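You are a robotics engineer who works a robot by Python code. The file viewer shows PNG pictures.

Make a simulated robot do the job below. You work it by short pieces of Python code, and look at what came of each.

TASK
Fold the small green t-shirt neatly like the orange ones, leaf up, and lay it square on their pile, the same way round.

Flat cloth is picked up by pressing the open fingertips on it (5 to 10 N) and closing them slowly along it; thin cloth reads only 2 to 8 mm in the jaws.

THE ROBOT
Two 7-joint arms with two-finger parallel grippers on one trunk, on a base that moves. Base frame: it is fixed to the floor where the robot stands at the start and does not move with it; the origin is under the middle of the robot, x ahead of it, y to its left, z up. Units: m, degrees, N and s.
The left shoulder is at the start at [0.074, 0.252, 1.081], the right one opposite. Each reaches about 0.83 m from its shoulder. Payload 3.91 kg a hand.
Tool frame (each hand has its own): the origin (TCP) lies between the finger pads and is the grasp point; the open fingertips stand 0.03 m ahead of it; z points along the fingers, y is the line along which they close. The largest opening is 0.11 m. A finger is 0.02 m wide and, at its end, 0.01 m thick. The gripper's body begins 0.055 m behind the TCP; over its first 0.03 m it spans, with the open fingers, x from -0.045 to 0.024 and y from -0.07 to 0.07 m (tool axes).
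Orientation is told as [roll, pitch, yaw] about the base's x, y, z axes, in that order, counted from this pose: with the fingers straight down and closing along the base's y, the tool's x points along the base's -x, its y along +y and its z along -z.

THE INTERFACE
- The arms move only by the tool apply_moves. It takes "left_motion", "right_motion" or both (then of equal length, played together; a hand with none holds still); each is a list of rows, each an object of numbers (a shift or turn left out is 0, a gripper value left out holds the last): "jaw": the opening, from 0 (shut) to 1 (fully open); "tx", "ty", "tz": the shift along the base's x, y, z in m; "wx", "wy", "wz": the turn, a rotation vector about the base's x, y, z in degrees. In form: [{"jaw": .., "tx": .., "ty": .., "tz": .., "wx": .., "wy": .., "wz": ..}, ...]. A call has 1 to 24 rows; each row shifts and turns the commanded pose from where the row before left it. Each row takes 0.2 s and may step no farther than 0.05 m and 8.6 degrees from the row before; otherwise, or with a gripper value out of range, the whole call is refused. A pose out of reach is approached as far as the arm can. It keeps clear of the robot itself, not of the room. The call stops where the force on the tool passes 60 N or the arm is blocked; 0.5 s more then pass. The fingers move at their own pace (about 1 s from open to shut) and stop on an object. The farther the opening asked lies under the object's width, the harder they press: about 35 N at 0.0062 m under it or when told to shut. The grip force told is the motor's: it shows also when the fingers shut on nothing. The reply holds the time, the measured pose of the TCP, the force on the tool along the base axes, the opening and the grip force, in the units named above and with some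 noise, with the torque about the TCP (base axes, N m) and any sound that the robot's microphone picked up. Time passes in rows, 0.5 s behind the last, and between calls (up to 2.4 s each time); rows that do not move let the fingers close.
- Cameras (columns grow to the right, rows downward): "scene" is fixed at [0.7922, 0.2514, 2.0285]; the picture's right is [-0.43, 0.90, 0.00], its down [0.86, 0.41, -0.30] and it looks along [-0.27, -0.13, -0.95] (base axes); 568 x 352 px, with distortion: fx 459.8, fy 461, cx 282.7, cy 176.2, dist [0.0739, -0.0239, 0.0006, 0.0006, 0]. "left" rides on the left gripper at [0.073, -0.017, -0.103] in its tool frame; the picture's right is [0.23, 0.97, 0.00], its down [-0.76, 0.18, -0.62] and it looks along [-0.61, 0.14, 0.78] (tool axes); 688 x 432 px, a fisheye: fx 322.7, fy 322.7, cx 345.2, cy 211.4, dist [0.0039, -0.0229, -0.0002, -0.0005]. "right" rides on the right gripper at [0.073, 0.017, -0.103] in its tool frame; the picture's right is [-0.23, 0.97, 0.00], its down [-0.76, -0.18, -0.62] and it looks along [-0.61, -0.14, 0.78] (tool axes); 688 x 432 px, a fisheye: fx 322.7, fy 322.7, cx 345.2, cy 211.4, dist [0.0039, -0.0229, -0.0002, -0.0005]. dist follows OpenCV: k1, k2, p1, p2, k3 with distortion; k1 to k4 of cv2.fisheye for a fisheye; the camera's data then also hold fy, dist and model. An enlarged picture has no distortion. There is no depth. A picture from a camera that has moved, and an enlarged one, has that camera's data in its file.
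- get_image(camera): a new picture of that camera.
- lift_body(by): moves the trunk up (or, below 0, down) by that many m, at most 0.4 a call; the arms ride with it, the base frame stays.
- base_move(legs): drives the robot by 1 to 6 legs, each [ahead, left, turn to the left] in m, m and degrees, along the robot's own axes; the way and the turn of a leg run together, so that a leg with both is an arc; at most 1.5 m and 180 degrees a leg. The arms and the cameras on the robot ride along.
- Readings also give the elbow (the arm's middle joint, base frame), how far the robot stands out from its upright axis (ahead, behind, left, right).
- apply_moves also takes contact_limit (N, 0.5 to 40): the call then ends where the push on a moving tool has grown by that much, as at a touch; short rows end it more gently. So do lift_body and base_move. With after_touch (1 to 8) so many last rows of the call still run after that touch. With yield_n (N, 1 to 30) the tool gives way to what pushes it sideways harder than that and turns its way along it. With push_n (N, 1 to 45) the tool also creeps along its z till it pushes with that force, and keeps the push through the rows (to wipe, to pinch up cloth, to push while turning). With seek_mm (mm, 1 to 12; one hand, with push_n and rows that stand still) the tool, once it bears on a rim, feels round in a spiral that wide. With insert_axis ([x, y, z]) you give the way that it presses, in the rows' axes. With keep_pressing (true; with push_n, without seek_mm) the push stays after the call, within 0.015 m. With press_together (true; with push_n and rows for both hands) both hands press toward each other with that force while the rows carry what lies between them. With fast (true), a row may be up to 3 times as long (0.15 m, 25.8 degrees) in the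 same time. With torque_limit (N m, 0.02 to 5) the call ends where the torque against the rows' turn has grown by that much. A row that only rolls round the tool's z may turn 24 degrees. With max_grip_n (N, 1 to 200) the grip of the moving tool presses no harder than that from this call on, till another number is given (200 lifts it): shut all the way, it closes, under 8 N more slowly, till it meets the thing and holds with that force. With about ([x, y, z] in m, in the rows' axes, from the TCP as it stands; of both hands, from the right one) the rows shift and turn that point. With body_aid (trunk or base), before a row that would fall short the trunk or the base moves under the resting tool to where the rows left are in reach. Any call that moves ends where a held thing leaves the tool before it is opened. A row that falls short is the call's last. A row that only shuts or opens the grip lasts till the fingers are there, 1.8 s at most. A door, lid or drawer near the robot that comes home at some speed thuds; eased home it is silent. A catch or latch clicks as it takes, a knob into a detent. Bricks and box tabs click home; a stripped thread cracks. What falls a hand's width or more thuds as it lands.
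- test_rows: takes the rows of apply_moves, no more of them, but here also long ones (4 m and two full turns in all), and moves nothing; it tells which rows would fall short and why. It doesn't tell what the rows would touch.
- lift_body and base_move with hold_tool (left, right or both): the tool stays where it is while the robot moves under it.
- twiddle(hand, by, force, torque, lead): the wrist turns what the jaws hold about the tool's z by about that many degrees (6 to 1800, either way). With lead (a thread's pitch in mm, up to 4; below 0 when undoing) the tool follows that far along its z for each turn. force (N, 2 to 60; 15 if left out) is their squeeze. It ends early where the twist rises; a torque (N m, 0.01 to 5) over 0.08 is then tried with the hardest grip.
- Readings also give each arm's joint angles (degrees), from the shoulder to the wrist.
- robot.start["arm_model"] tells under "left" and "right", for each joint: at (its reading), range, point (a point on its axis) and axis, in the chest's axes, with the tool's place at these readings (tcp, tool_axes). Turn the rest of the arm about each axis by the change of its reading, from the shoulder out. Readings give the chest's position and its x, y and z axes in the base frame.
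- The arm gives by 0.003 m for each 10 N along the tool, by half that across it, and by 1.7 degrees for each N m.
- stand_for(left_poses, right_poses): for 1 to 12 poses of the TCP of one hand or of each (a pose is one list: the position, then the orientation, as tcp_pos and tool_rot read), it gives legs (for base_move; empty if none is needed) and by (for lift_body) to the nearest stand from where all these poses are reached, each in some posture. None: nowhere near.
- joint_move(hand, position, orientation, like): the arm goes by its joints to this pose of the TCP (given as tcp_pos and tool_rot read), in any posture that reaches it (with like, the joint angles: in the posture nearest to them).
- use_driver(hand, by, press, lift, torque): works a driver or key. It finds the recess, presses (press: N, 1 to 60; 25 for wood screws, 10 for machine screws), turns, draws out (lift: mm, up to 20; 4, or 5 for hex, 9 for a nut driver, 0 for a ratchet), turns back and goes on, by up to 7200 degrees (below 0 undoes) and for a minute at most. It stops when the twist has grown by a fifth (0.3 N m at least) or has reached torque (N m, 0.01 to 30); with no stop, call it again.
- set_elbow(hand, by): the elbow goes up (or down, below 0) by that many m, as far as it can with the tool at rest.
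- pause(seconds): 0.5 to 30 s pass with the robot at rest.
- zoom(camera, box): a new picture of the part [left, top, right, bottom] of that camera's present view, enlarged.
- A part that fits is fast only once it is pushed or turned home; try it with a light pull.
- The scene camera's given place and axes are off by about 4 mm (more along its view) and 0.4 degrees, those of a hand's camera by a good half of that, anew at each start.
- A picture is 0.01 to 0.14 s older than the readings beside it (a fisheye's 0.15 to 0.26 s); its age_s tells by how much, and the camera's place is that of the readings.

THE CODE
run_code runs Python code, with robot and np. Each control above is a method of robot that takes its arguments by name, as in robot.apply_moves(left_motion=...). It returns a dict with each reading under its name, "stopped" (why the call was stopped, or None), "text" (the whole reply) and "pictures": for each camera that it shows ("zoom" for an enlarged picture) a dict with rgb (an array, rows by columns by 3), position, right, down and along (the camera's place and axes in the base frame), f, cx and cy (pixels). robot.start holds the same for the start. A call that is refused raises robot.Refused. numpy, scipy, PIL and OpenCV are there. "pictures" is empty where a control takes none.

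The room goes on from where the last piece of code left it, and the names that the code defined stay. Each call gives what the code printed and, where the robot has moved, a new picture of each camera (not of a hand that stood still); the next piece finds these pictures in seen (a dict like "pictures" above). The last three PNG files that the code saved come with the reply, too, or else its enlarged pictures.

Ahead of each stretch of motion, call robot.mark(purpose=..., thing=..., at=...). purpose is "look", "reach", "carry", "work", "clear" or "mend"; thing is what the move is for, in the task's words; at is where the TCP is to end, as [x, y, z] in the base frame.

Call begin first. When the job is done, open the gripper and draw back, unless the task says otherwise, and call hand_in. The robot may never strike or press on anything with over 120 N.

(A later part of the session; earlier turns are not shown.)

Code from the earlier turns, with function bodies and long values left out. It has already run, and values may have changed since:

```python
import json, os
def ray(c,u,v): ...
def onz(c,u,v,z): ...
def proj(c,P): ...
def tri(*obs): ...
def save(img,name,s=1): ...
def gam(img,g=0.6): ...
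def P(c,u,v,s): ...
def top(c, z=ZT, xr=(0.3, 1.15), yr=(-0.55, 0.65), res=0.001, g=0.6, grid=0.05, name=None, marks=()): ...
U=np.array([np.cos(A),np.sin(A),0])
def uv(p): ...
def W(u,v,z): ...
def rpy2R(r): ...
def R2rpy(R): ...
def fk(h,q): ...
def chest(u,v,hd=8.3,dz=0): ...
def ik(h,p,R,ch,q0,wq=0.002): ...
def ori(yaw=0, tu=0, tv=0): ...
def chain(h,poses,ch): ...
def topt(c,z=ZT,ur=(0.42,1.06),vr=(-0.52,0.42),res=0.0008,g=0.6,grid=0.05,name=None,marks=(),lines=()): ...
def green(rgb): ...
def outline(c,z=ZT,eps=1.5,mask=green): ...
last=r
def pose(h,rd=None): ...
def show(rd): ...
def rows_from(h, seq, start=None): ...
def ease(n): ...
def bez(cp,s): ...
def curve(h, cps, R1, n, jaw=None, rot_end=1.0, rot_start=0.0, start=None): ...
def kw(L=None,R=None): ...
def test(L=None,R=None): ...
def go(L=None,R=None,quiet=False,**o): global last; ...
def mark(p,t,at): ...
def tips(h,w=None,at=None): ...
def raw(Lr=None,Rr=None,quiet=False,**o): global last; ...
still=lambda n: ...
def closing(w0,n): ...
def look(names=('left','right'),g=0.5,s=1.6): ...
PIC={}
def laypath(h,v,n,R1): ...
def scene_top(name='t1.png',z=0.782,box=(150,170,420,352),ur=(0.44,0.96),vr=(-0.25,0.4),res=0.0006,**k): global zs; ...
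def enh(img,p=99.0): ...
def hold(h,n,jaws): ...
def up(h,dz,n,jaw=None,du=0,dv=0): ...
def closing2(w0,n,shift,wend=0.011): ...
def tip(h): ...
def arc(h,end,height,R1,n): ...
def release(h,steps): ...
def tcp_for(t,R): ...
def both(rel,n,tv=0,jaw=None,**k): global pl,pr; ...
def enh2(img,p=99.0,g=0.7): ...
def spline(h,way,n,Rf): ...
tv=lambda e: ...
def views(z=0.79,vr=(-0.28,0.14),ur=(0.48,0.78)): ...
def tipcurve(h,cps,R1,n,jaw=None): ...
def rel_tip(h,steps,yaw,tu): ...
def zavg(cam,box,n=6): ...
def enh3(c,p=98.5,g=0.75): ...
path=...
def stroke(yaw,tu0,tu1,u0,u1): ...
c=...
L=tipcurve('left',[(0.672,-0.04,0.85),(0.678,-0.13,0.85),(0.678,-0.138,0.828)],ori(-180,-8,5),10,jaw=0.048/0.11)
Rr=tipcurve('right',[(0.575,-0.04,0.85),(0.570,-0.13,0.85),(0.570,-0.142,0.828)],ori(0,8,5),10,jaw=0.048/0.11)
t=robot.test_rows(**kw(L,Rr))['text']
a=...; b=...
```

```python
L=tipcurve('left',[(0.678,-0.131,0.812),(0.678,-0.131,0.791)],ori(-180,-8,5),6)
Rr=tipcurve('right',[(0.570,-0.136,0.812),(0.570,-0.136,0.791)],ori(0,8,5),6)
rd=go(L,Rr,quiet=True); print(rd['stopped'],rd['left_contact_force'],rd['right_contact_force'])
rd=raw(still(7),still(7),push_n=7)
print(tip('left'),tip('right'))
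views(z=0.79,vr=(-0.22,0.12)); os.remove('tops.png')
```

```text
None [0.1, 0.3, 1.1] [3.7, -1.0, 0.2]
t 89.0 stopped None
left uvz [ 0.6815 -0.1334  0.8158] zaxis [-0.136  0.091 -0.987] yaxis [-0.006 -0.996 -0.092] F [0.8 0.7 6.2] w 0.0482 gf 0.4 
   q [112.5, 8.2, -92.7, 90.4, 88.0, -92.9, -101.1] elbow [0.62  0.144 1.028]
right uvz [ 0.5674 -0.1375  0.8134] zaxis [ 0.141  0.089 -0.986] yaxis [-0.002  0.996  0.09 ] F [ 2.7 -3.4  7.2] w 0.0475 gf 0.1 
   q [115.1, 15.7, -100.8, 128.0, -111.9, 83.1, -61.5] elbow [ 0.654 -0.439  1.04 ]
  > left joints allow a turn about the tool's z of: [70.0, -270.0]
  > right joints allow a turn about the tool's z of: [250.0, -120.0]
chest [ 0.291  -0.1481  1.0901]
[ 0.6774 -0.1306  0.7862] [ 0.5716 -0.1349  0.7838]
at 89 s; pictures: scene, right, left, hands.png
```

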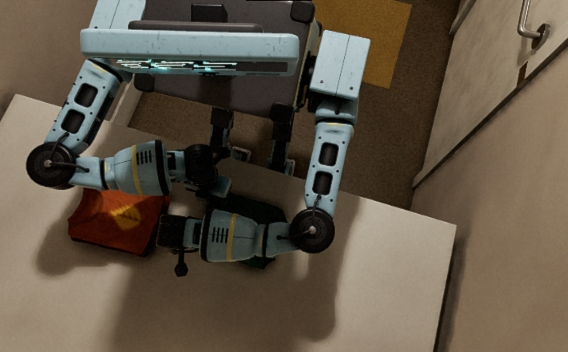

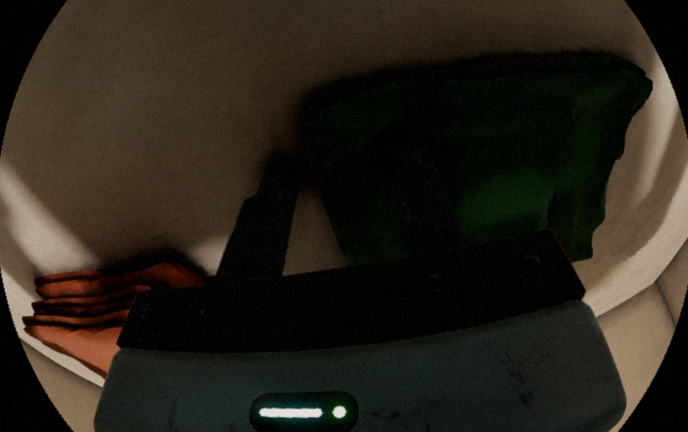

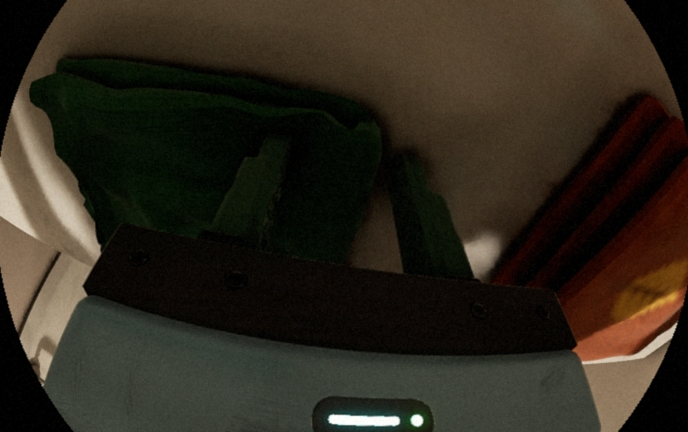

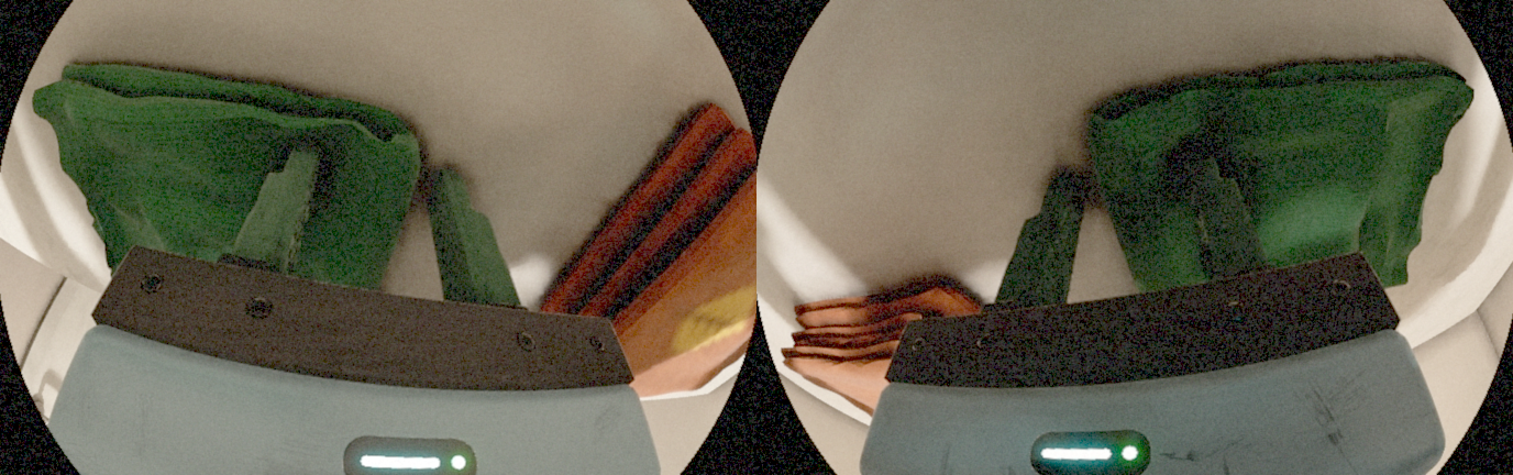

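```python
rd=raw(closing2(0.048,6,(0,0.014,0),wend=0.02),closing2(0.048,6,(0,0.014,0),wend=0.02),push_n=7)
print(tip('left'),tip('right'))
views(z=0.79,vr=(-0.22,0.12)); os.remove('tops.png')
```

```text
t 91.1 stopped None
left uvz [ 0.6802 -0.1198  0.8171] zaxis [-0.139  0.085 -0.987] yaxis [-0.01  -0.996 -0.085] F [-1.2 -1.2  8.6] w 0.0079 gf 23.4 
   q [112.4, 10.8, -92.3, 92.8, 88.0, -92.8, -101.6] elbow [0.617 0.159 1.028]
right uvz [ 0.5678 -0.1242  0.8153] zaxis [ 0.141  0.091 -0.986] yaxis [-0.004  0.996  0.091] F [ 4.4 -1.9  7.2] w 0.0079 gf 21.5 
   q [115.1, 13.4, -100.2, 126.0, -111.3, 83.4, -61.4] elbow [ 0.656 -0.425  1.039]
  > left joints allow a turn about the tool's z of: [70.0, -280.0]
  > right joints allow a turn about the tool's z of: [250.0, -120.0]
chest [ 0.2908 -0.1482  1.0901]
[ 0.6761 -0.1173  0.7875] [ 0.5721 -0.1214  0.7857]
at 91 s; pictures: scene, right, left, hands.png
```

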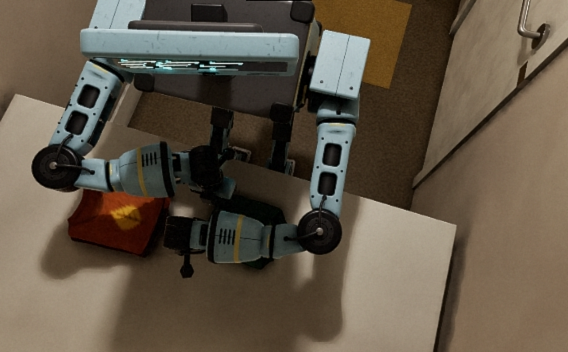

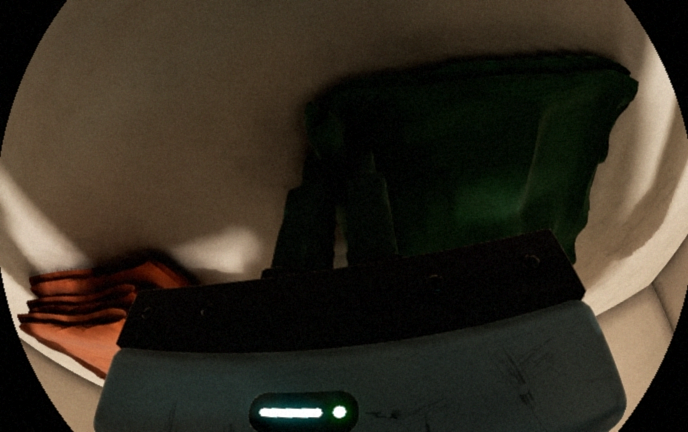

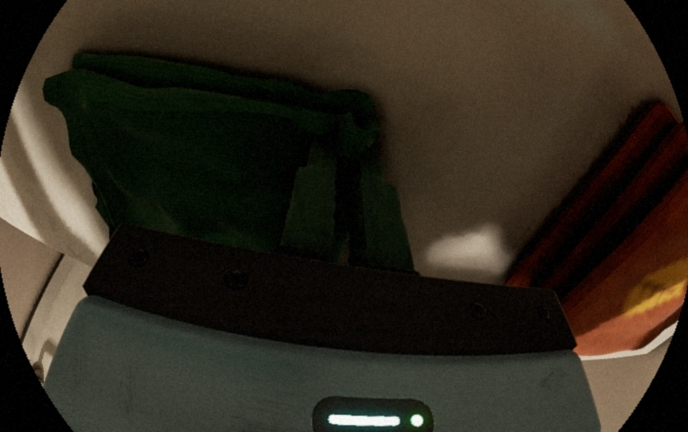

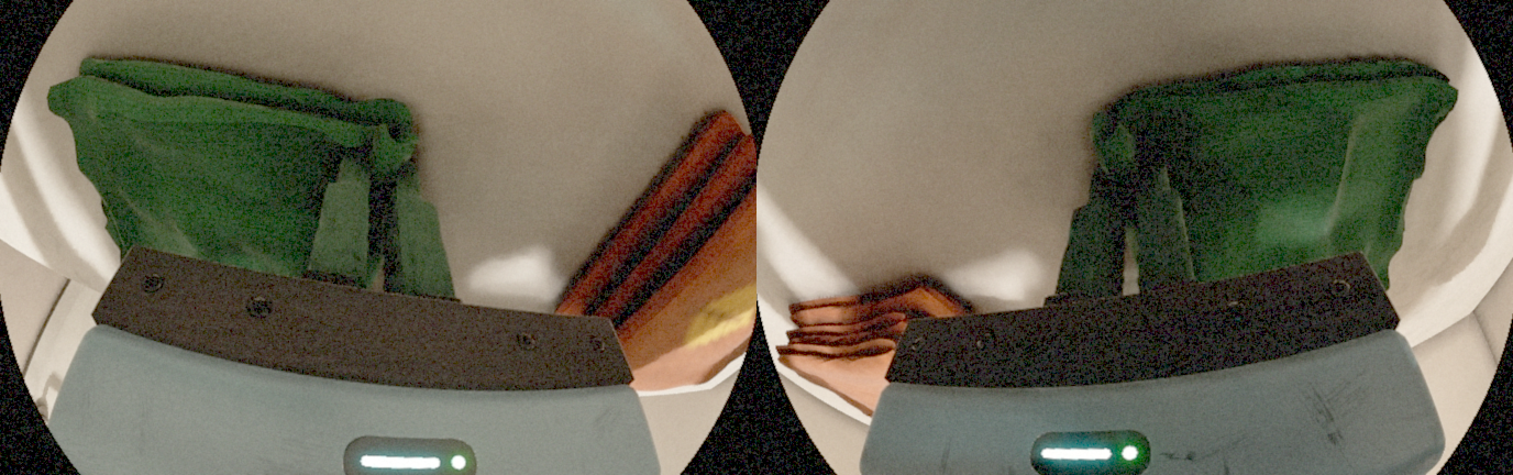

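```python
ch0=(np.array(last['chest position']),np.array(last['chest axes']).T)
for db,df in [(-0.16,0.02),(-0.18,0.0)]:
    print('base shift',db,df)
    ch1=(ch0[0]+W(df,db,0),ch0[1])
    for h,yaw,tu,u0 in (('left',-180,-8,0.676),('right',0,8,0.572)):
        q=np.array(last[h+'_joint angles'],float); u1=u0+0.063
        for n,chh,t_,tv_ in [('up',ch0,(u0,-0.14,0.93),-5),('up2',ch0,(u0+0.02,-0.2,1.03),-15),('over',ch0,(u1-df,-0.49-db,1.04),-28),('start',ch1,(u1,-0.515,0.985),-28),('mid',ch1,(u1,-0.40,0.95),-32),('end',ch1,(u1,-0.296,0.845),-35),('out',ch1,(u1,-0.25,0.90),-25)]:
            R=ori(yaw,tu,tv_); q,e,er,el=ik(h,W(*tcp_for(t_,R)),R,chh,q); print(' ',h,n.ljust(6),np.round(q),round(e,4),round(er,1),np.round(el,3))
```

```text
base shift -0.16 0.02
  left up     [ 122.   13.  -79.   95.  100.  -97. -100.] 0.0 0.0 [0.619 0.169 1.089]
  left up2    [ 128.    5.  -71.   81.  106.  -98. -103.] 0.0 0.0 [0.621 0.126 1.132]
  left over   [ 128.  -12.  -69.   60.  104.  -86. -109.] 0.0 0.0 [0.614 0.031 1.129]
  left start  [ 123.  -14.  -73.   59.  101.  -82. -110.] 0.0 0.0 [ 0.633 -0.146  1.101]
  left mid    [ 115.    8.  -72.   85.  100.  -78. -109.] 0.0 0.0 [ 0.642 -0.014  1.053]
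  left end    [ 102.   26.  -74.   96.   97.  -72. -120.] 0.0 0.0 [0.599 0.086 0.985]
  left out    [ 111.   28.  -74.   97.  101.  -83. -116.] 0.0 0.0 [0.605 0.097 1.035]
  right up     [131.  10. -85. 123. -83.  99. -64.] 0.0 0.0 [ 0.654 -0.408  1.137]
  right up2    [141.  16. -79. 118. -68. 112. -72.] 0.0 0.0 [ 0.633 -0.441  1.2  ]
  right over   [157.  32. -97. 125. -65. 112. -88.] 0.0 0.0 [ 0.577 -0.535  1.25 ]
  right start  [ 152.   37. -101.  132.  -72.  108.  -86.] 0.0 0.0 [ 0.602 -0.718  1.22 ]
  right mid    [ 146.   12. -103.  118.  -71.  106.  -76.] 0.0 0.0 [ 0.65  -0.579  1.214]
  right end    [ 134.  -10. -110.   96.  -77.  102.  -74.] 0.0 0.0 [ 0.655 -0.452  1.14 ]
  right out    [ 138.  -10. -101.   94.  -76.  101.  -76.] 0.0 0.0 [ 0.649 -0.455  1.168]
base shift -0.18 0.0
  left up     [ 122.   13.  -79.   95.  100.  -97. -100.] 0.0 0.0 [0.619 0.169 1.089]
  left up2    [ 128.    5.  -71.   81.  106.  -98. -103.] 0.0 0.0 [0.621 0.126 1.132]
  left over   [ 128.  -10.  -69.   58.  104.  -88. -113.] 0.0 0.0 [0.616 0.04  1.129]
  left start  [ 123.  -13.  -73.   57.  101.  -83. -114.] 0.0 0.0 [ 0.615 -0.155  1.1  ]
  left mid    [ 115.   10.  -71.   82.  101.  -80. -113.] 0.0 0.0 [ 0.621 -0.025  1.053]
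  left end    [ 102.   27.  -72.   92.   99.  -74. -125.] 0.0 0.0 [0.577 0.07  0.986]
  left out    [ 111.   29.  -73.   93.  101.  -85. -121.] 0.0 0.0 [0.583 0.081 1.035]
  right up     [131.  10. -85. 123. -83.  99. -64.] 0.0 0.0 [ 0.654 -0.408  1.137]
  right up2    [141.  16. -79. 118. -68. 112. -72.] 0.0 0.0 [ 0.633 -0.441  1.2  ]
  right over   [156.  29. -97. 120. -67. 112. -90.] 0.0 0.0 [ 0.588 -0.515  1.25 ]
  right start  [ 151.   33. -102.  127.  -74.  108.  -88.] 0.0 0.0 [ 0.594 -0.717  1.221]
  right mid    [ 145.    9. -103.  111.  -72.  107.  -80.] 0.0 0.0 [ 0.632 -0.582  1.21 ]
  right end    [ 133.  -13. -111.   89.  -78.  103.  -79.] 0.0 0.0 [ 0.631 -0.457  1.134]
  right out    [ 137.  -12. -102.   87.  -77.  102.  -81.] 0.0 0.0 [ 0.625 -0.458  1.163]
at 91 s; pictures: none, as the robot has not moved
```

```python
mark('carry','folded green t-shirt, onto the orange pile',(0.741,-0.28,0.87))
TL,TR=tip('left'),tip('right')
def pair(cps,tv_,n,jaw=None):
    return (tipcurve('left',[TL+np.array(d) for d in cps],ori(-180,-8,tv_),n,jaw=jaw),tipcurve('right',[TR+np.array(d) for d in cps],ori(0,8,tv_),n,jaw=jaw))
L,Rr=pair([(0,0,0.08),(0,-0.015,0.17),(0.005,-0.06,0.25)],-12,18,jaw=0.0)
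t=robot.test_rows(**kw(L,Rr))['text']; print(t)
if 'every row is in reach' in t:
    rd=go(L,Rr); look()
    c=zavg('scene',(120,140,280,270),1); save(gam(c['rgb'],0.45),'c.png',1.8)
```

```text
every row is in reach
t 95.1 stopped None
left uvz [ 0.6858 -0.1702  1.0633] zaxis [-0.135 -0.203 -0.97 ] yaxis [ 0.019 -0.979  0.203] F [-0.6  0.1 -0.8] w 0.0076 gf 22.7 
   q [129.1, 7.5, -71.0, 86.0, 107.3, -100.4, -99.7] elbow [0.619 0.141 1.137]
right uvz [ 0.5724 -0.1748  1.0606] zaxis [ 0.136 -0.209 -0.968] yaxis [ 0.015  0.978 -0.209] F [ 4.6 -1.2 -0.4] w 0.0076 gf 19.7 
   q [146.3, 14.4, -81.5, 118.1, -64.9, 104.9, -71.0] elbow [ 0.624 -0.433  1.226]
  > left joints allow a turn about the tool's z of: [70.0, -300.0]
  > right joints allow a turn about the tool's z of: [130.0, -100.0]
chest [ 0.2914 -0.1478  1.0914]
at 96 s; pictures: scene, right, left, left.png, right.png, c.png
```

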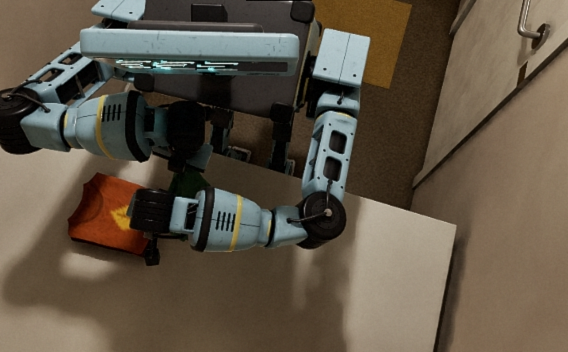

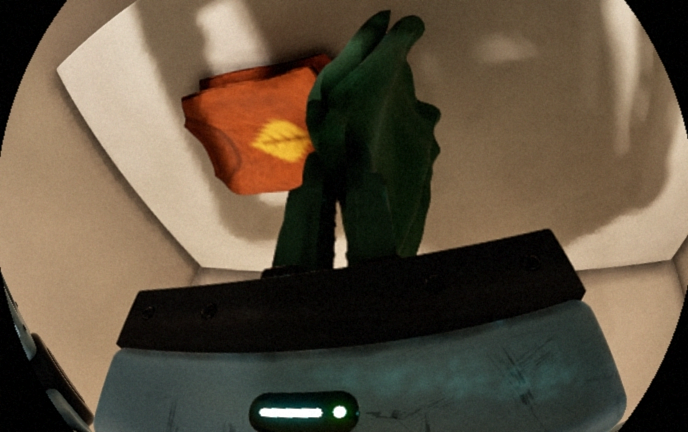

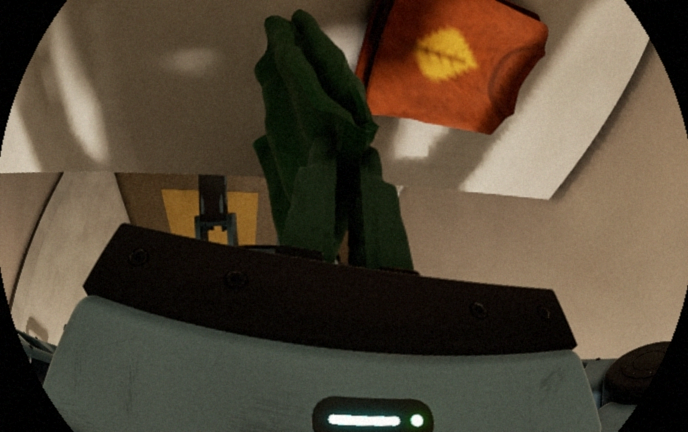

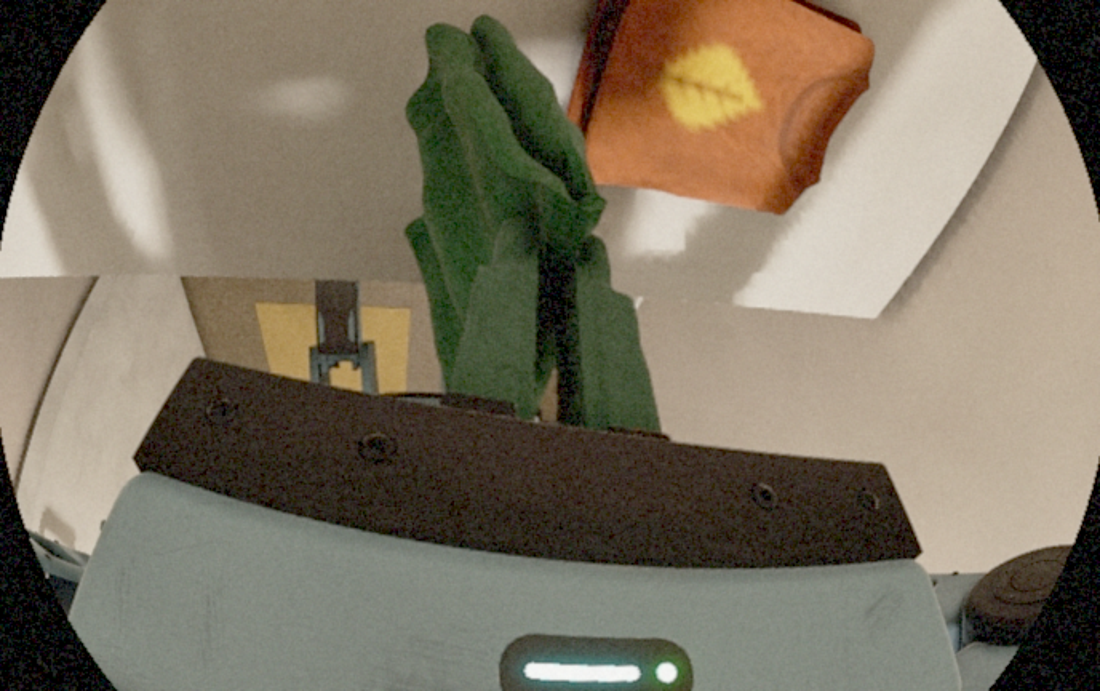

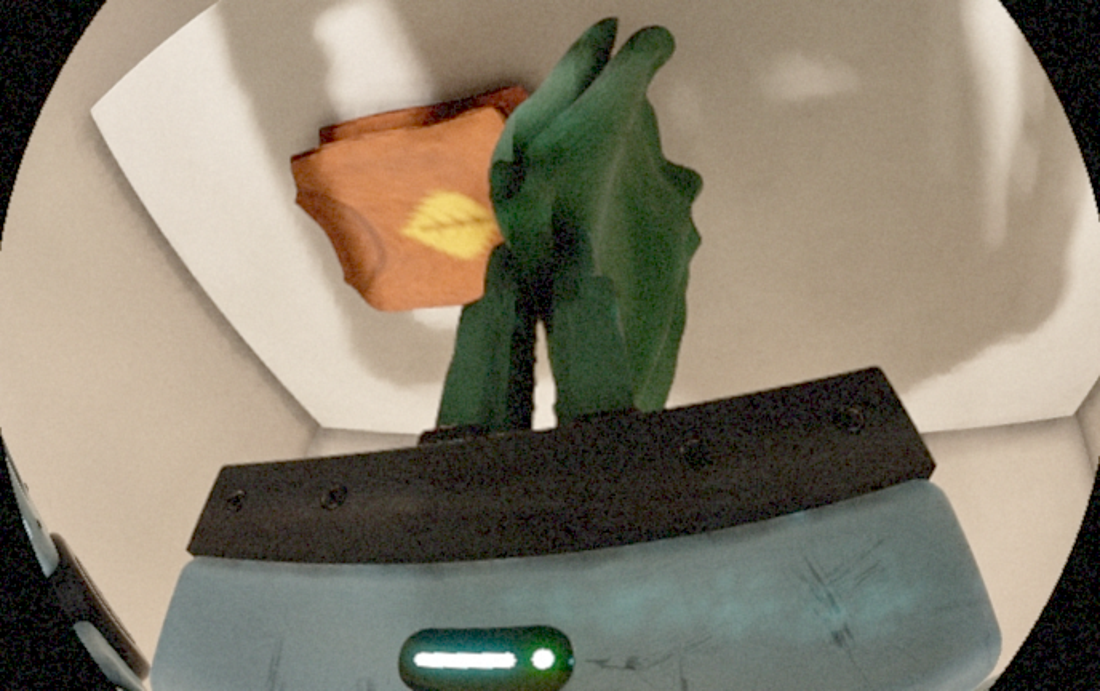

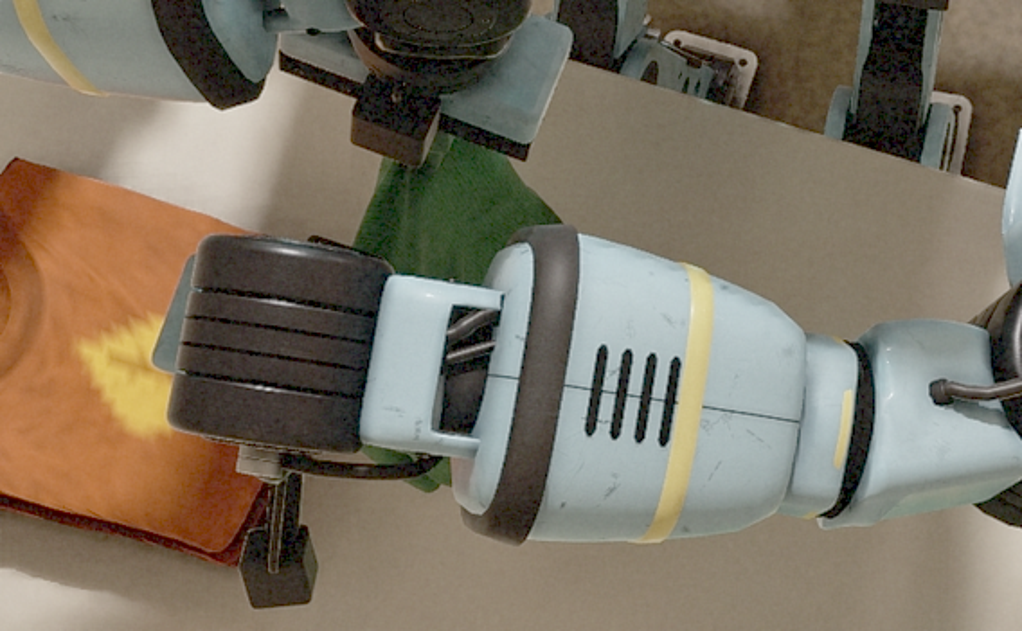

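```python
def onu(c,x,y,u_):
    o,d=ray(c,x,y); return uv(o+d*(u_-o@U)/(d@U))
print(tip('left'),tip('right'))
for n,px in {'chest corner':(485,18),'hem corner':(440,25)}.items(): print('L',n,[onu(*P(PIC['left'],*px,1.6),u_) for u_ in (0.705,0.715,0.725)])
for n,px in {'chest corner':(612,20),'hem corner':(660,28)}.items(): print('R',n,[onu(*P(PIC['right'],*px,1.6),u_) for u_ in (0.54,0.55,0.56)])
for n,(cam,px) in {'L chest':('left',(485,18)),'L hem':('left',(440,25)),'R chest':('right',(612,20)),'R hem':('right',(660,28)),'R hem mid':('right',(700,180)),'L hem mid':('left',(408,105))}.items(): print(n,uv(onz(*P(PIC[cam],*px,1.6),0.865)))
```

```text
[ 0.6818 -0.1763  1.0342] [ 0.5764 -0.181   1.0315]
L chest corner [array([ 0.705 , -0.1627,  0.8358]), array([ 0.715 , -0.1583,  0.8824]), array([ 0.725 , -0.1538,  0.929 ])]
L hem corner [array([ 0.705 , -0.1368,  0.8688]), array([ 0.715 , -0.1362,  0.9105]), array([ 0.725 , -0.1356,  0.9522])]
R chest corner [array([ 0.54  , -0.1671,  0.8988]), array([ 0.55  , -0.1726,  0.8524]), array([ 0.56  , -0.1781,  0.8061])]
R hem corner [array([ 0.54  , -0.1446,  0.9276]), array([ 0.55  , -0.1459,  0.8867]), array([ 0.56  , -0.1472,  0.8457])]
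L chest [ 0.7113 -0.1599  0.865 ]
L hem [ 0.7041 -0.1369  0.865 ]
R chest [ 0.5473 -0.1711  0.865 ]
R hem [ 0.5553 -0.1466  0.865 ]
R hem mid [ 0.6544 -0.1354  0.865 ]
L hem mid [ 0.6541 -0.1258  0.865 ]
at 96 s; pictures: none, as the robot has not moved
```

```python
rd=robot.base_move(legs=[[0.0,-0.17,0.0]]); last={**last,**rd}; show(rd); print(rd['robot x, y, heading'])
UL,UR=TL[0]+0.063,TR[0]+0.063
def pairabs(cps,tv_,n,jaw=None,**k):
    # cps: (du from the pile line, v of the left fingertips, z)
    return (tipcurve('left',[(UL+d[0],d[1],d[2]+0.001) for d in cps],ori(-180,-8,tv_),n,jaw=jaw),tipcurve('right',[(UR+d[0],d[1]-0.004,d[2]-0.001) for d in cps],ori(0,8,tv_),n,jaw=jaw))
L,Rr=pairabs([(-0.01,-0.43,1.045),(0,-0.53,1.05),(0,-0.533,0.99)],-28,15)
t=robot.test_rows(**kw(L,Rr))['text']; print(t)
ch=(np.array(last['chest position']),np.array(last['chest axes']).T)
for h,S in (('left',L),('right',Rr)):
    q=np.array(last[h+'_joint angles'],float)
    for s in S[2::3]:
        q,e,er,el=ik(h,s[0],s[1],ch,q); print(h,np.round(q),round(e,4),np.round(el,3))
```

```text
t 99.3 stopped None
left uvz [ 0.6968 -0.338   1.0629] zaxis [-0.135 -0.203 -0.97 ] yaxis [ 0.019 -0.979  0.203] F [-0.4  0.1 -0.5] w 0.0076 gf 22.6 
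   q [129.0, 7.6, -71.0, 86.1, 107.3, -100.3, -99.6] elbow [ 0.63  -0.027  1.137]
right uvz [ 0.5835 -0.3433  1.0609] zaxis [ 0.134 -0.209 -0.969] yaxis [ 0.013  0.978 -0.209] F [ 4.4 -1.  -0.5] w 0.0076 gf 20.1 
   q [146.3, 14.5, -81.5, 118.1, -64.9, 104.9, -71.0] elbow [ 0.636 -0.602  1.226]
chest [ 0.3026 -0.3167  1.0914]
[0.2891, -0.2842, 12.0]
left hand would fall short: row 10, 11, 12, 13 (row 10: the arm would meet the robot's body; short by 0.006 m and 0.0 degrees; no clear posture reaches the last pose from here; it does with the base 0.0 m ahead and -0.1 to the left; it does with the tool turned by [2.0, -13.0, 7.0] degrees about the base axes; with body_aid the robot looks for a place from which the rows are in reach)
left [ 129.    3.  -71.   80.  106.  -99. -102.] 0.0 [ 0.632 -0.052  1.138]
left [ 130.   -3.  -71.   70.  105.  -95. -105.] 0.0 [ 0.631 -0.091  1.139]
left [ 130.  -11.  -71.   59.  104.  -92. -109.] 0.0 [ 0.624 -0.136  1.138]
left [ 128.  -17.  -71.   51.  102.  -87. -113.] 0.0 [ 0.616 -0.17   1.128]
left [ 124.  -18.  -72.   52.  101.  -82. -113.] 0.0 [ 0.618 -0.171  1.107]
right [146.  19. -82. 119. -65. 108. -74.] 0.0 [ 0.633 -0.627  1.223]
right [146.  25. -83. 122. -65. 112. -79.] 0.0 [ 0.625 -0.664  1.218]
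right [150.  33. -89. 125. -66. 112. -85.] 0.0 [ 0.604 -0.706  1.226]
right [152.  39. -95. 129. -70. 112. -89.] 0.0 [ 0.588 -0.737  1.22 ]
right [149.  40. -99. 132. -74. 112. -88.] 0.0 [ 0.593 -0.742  1.206]
at 99 s; pictures: scene, right, left
```

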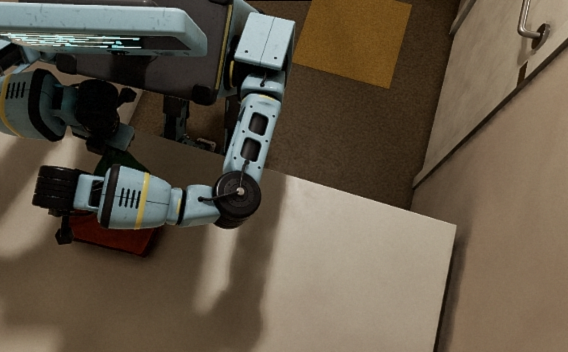

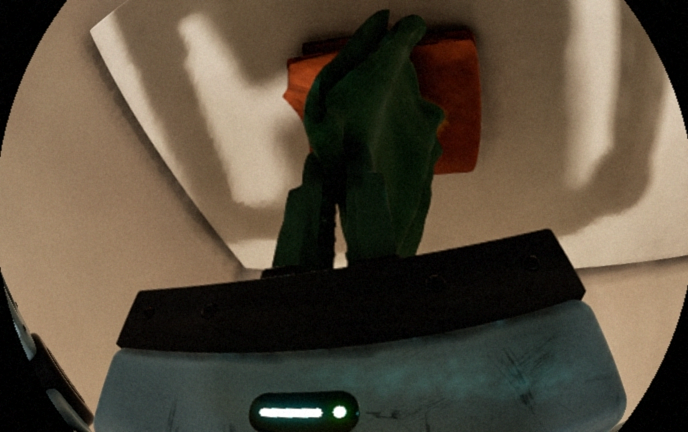

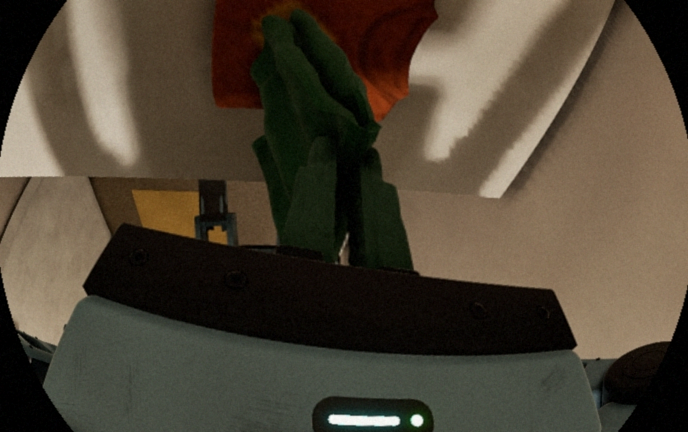

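```python
for tv_,v_ in ((-35,-0.525),(-40,-0.525),(-45,-0.525)):
    L,Rr=pairabs([(-0.01,-0.43,1.045),(0,v_+0.003,1.05),(0,v_,0.99)],tv_,15)
    print(tv_,v_,robot.test_rows(**kw(L,Rr))['text'][:330])
    for h,S in (('left',L),('right',Rr)):
        q=np.array(last[h+'_joint angles'],float)
        for s in S[2::3]: q,e,er,el=ik(h,s[0],s[1],ch,q)
        print('   ',h,np.round(q),round(e,4),np.round(el,3))
```

```text
-35 -0.525 every row is in reach
    left [ 120.  -11.  -71.   62.  100.  -77. -111.] 0.0 [ 0.629 -0.137  1.085]
    right [ 152.   33. -105.  130.  -73.  112.  -86.] 0.0 [ 0.602 -0.706  1.228]
-40 -0.525 every row is in reach
    left [ 117.   -9.  -69.   66.   99.  -73. -111.] 0.0 [ 0.632 -0.121  1.07 ]
    right [ 155.   29. -109.  129.  -72.  112.  -85.] 0.0 [ 0.605 -0.684  1.242]
-45 -0.525 every row is in reach
    left [ 114.   -6.  -68.   70.   99.  -69. -112.] 0.0 [ 0.633 -0.107  1.053]
    right [ 157.   24. -113.  127.  -71.  112.  -85.] 0.0 [ 0.606 -0.662  1.255]
at 101 s; pictures: scene
```

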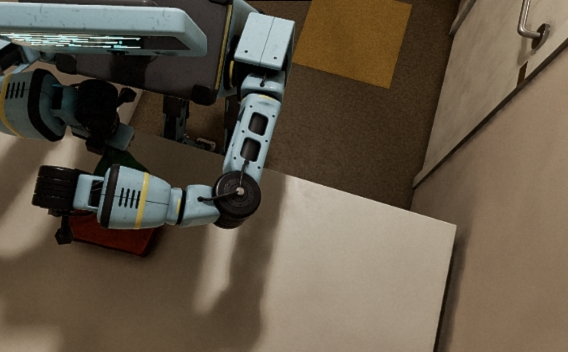

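```python
L,Rr=pairabs([(-0.01,-0.43,1.045),(0,-0.522,1.05),(0,-0.525,0.992)],-38,15)
t=robot.test_rows(**kw(L,Rr))['text']; print(t)
if 'every row is in reach' in t:
    rd=go(L,Rr); look(); print(tip('left'),tip('right'))
    c=zavg('scene',(10,130,190,280),1); save(gam(c['rgb'],0.45),'c.png',1.8)
```

```text
every row is in reach
t 104.3 stopped None
left uvz [ 0.7422 -0.508   1.0161] zaxis [-0.132 -0.613 -0.779] yaxis [ 0.049 -0.789  0.613] F [ 0.3 -0.1 -0.5] w 0.0076 gf 22.0 
   q [117.8, -10.2, -68.5, 64.4, 98.3, -75.6, -111.0] elbow [ 0.631 -0.131  1.074]
right uvz [ 0.6312 -0.5115  1.0145] zaxis [ 0.134 -0.615 -0.777] yaxis [ 0.041  0.787 -0.616] F [ 4.3 -1.7 -0.8] w 0.0073 gf 19.2 
   q [155.0, 30.0, -108.1, 129.0, -71.8, 111.3, -86.0] elbow [ 0.602 -0.692  1.242]
  > left joints allow a turn about the tool's z of: [60.0, -290.0]
  > right joints allow a turn about the tool's z of: [260.0, -80.0]
chest [ 0.3025 -0.3178  1.0916]
[ 0.7383 -0.5264  0.9927] [ 0.6352 -0.5299  0.9912]
at 105 s; pictures: scene, right, left, left.png, right.png, c.png
```

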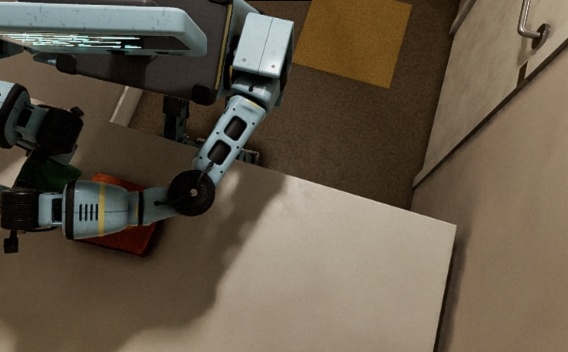

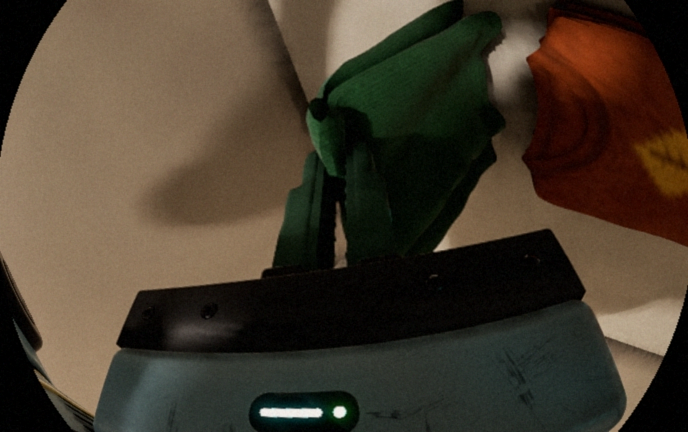

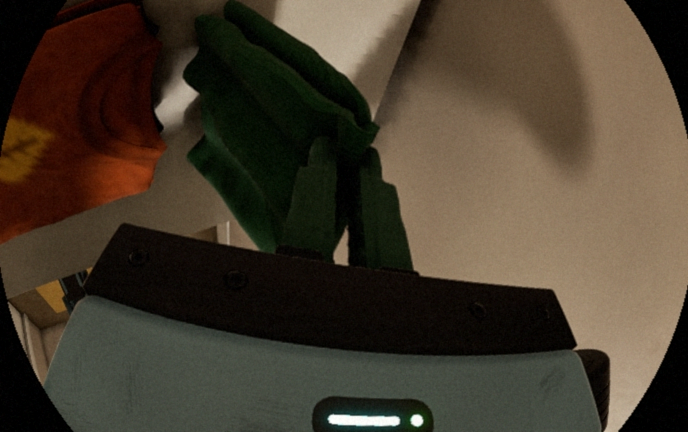

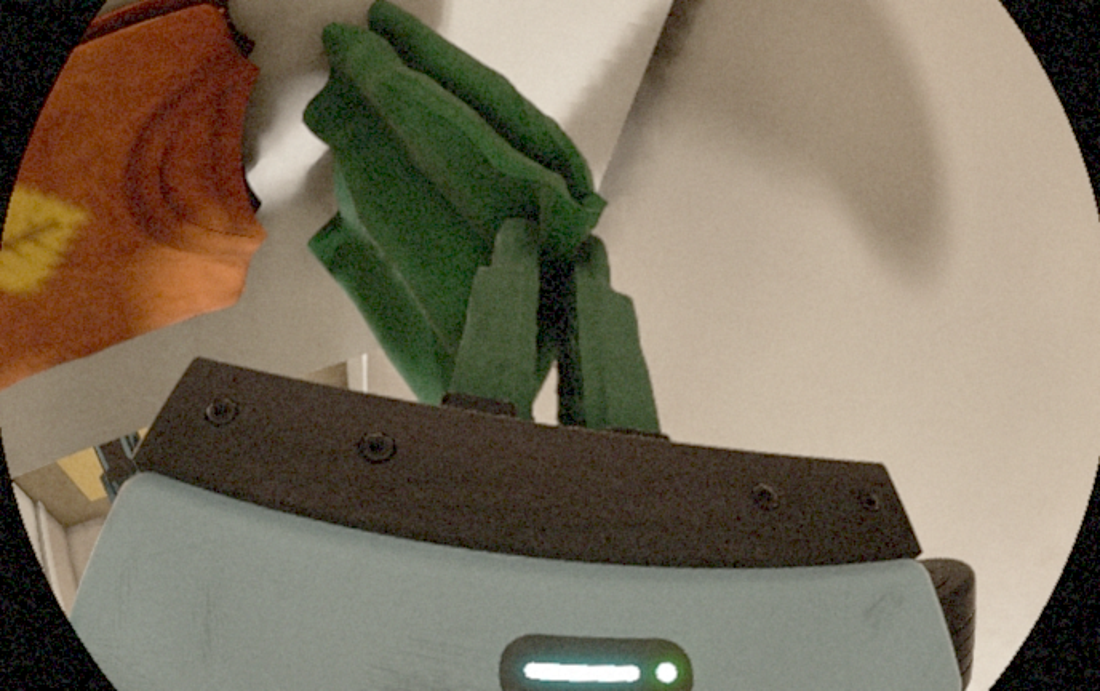

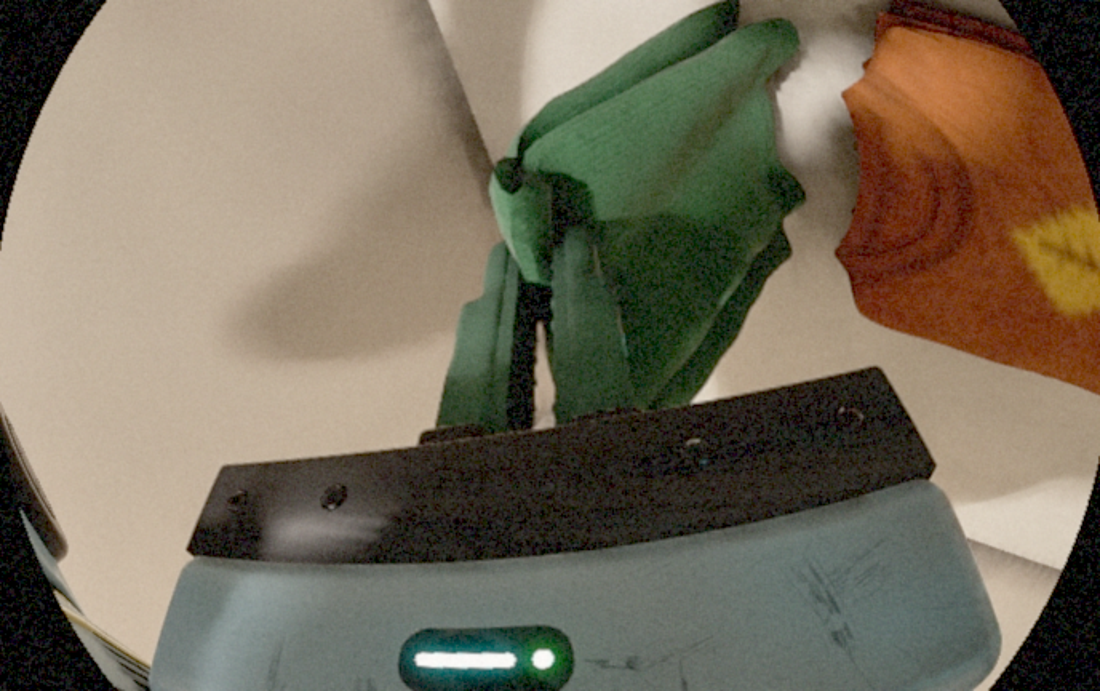

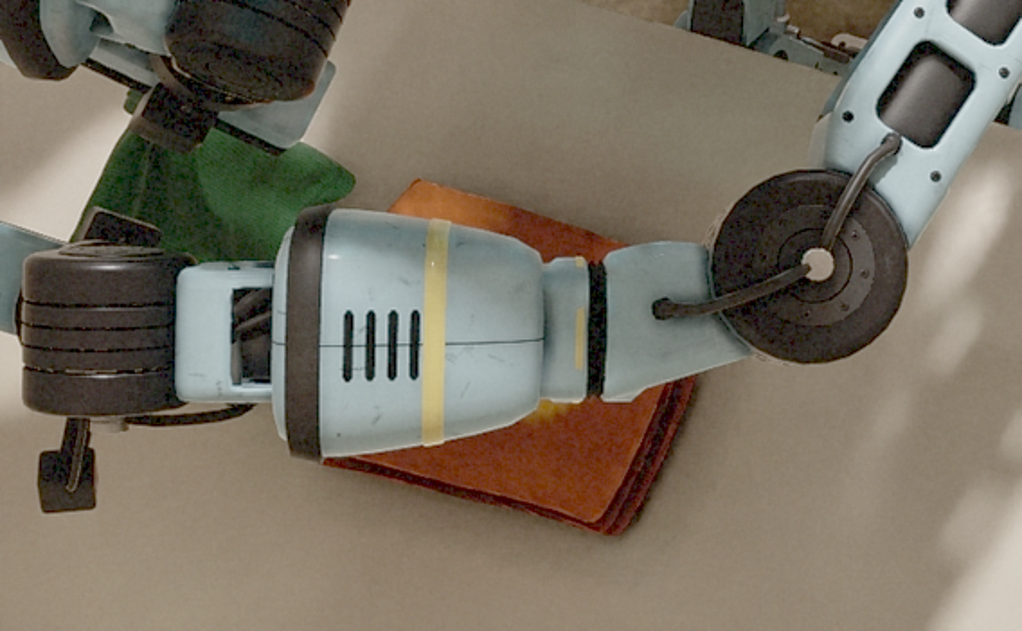

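```python
views(z=0.825,vr=(-0.6,-0.24),ur=(0.55,0.83)); os.remove('hands.png')
for n,(cam,px) in {'L neck far':('left',(260,70)),'L neck near':('left',(266,238)),'L sh near':('left',(238,300)),'L sh far':('left',(215,5)),'R neck near':('right',(842,93)),'R neck far':('right',(835,252)),'R sh near':('right',(878,25))}.items(): print(n,uv(onz(*P(PIC[cam],*px,1.6),0.824)))
for n,o in {'neck near':[P(PIC['left'],266,238,1.6),P(PIC['right'],842,93,1.6)],'neck far':[P(PIC['left'],260,70,1.6),P(PIC['right'],835,252,1.6)],'hem near':[P(PIC['left'],308,242,1.6),P(PIC['right'],795,30,1.6)],'hem far bulge':[P(PIC['left'],303,117,1.6),P(PIC['right'],790,255,1.6)]}.items():
    p,e=tri(*o); print(n,uv(p),e)
```

```text
L neck far [ 0.7403 -0.4695  0.824 ]
L neck near [ 0.6369 -0.4692  0.824 ]
L sh near [ 0.5948 -0.4454  0.824 ]
L sh far [ 0.7774 -0.4458  0.824 ]
R neck near [ 0.6447 -0.4759  0.824 ]
R neck far [ 0.7458 -0.475   0.824 ]
R sh near [ 0.6061 -0.457   0.824 ]
neck near [ 0.6418 -0.4715  0.831 ] [0.0033, 0.0033]
neck far [ 0.7418 -0.4716  0.8287] [0.0027, 0.0027]
hem near [ 0.6171 -0.4998  0.8126] [0.0014, 0.0014]
hem far bulge [ 0.7263 -0.4897  0.8593] [0.0048, 0.0048]
at 106 s; pictures: tops.png
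```

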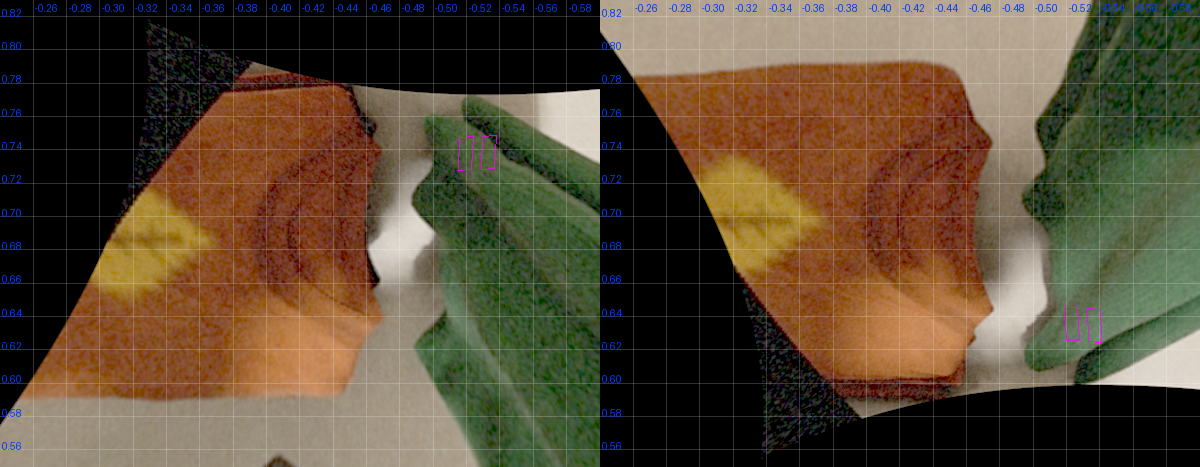

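```python
from scipy.interpolate import PchipInterpolator
def drape(h,way,n,yaw,tu,tv0,tv1):
    Pn=np.array([tip(h)]+way); s=np.r_[0,np.cumsum(np.linalg.norm(np.diff(Pn,axis=0),axis=1))]; s/=s[-1]; f=PchipInterpolator(s,Pn); out=[]
    for e in ease(n):
        R=ori(yaw,tu,tv0+(tv1-tv0)*e); out.append((W(*tcp_for(f(e),R)),R,None))
    return out
way=[(-0.505,0.977),(-0.47,0.970),(-0.42,0.951),(-0.37,0.917),(-0.335,0.884),(-0.312,0.860)]
L=drape('left',[(0.741,v_,z_) for v_,z_ in way],20,-180,-8,-38,-36)
Rr=drape('right',[(0.638,v_-0.005,z_-0.002) for v_,z_ in way],20,0,8,-38,-36)
t=robot.test_rows(**kw(L,Rr))['text']; print(t)
if 'every row is in reach' in t:
    rd=go(L,Rr); print(tip('left'),tip('right'))
    views(z=0.84,vr=(-0.56,-0.2),ur=(0.55,0.83))
    scene_top('t3.png',z=0.84,box=(30,140,200,280),vr=(-0.56,-0.2),ur=(0.55,0.83),res=0.0004,grid=0.02)
```

```text
every row is in reach
t 110.4 stopped None
left uvz [ 0.7453 -0.2949  0.8849] zaxis [-0.124 -0.589 -0.799] yaxis [ 0.04  -0.807  0.589] F [-0.1 -1.   0. ] w 0.0076 gf 21.8 
   q [101.3, 24.4, -70.6, 93.4, 97.0, -73.6, -120.8] elbow [0.595 0.066 0.984]
right uvz [ 0.6342 -0.2996  0.8822] zaxis [ 0.131 -0.587 -0.799] yaxis [ 0.042  0.809 -0.587] F [ 4.5 -2.  -0.1] w 0.0076 gf 20.0 
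   q [138.8, -9.8, -113.6, 96.7, -73.7, 99.5, -77.4] elbow [ 0.642 -0.465  1.168]
  > left joints allow a turn about the tool's z of: [50.0, -330.0]
  > right joints allow a turn about the tool's z of: [0.0, -90.0]
chest [ 0.3024 -0.3179  1.0917]
[ 0.7416 -0.3125  0.8609] [ 0.6381 -0.3172  0.8582]
at 111 s; pictures: scene, right, left, hands.png, tops.png, t3.png
```

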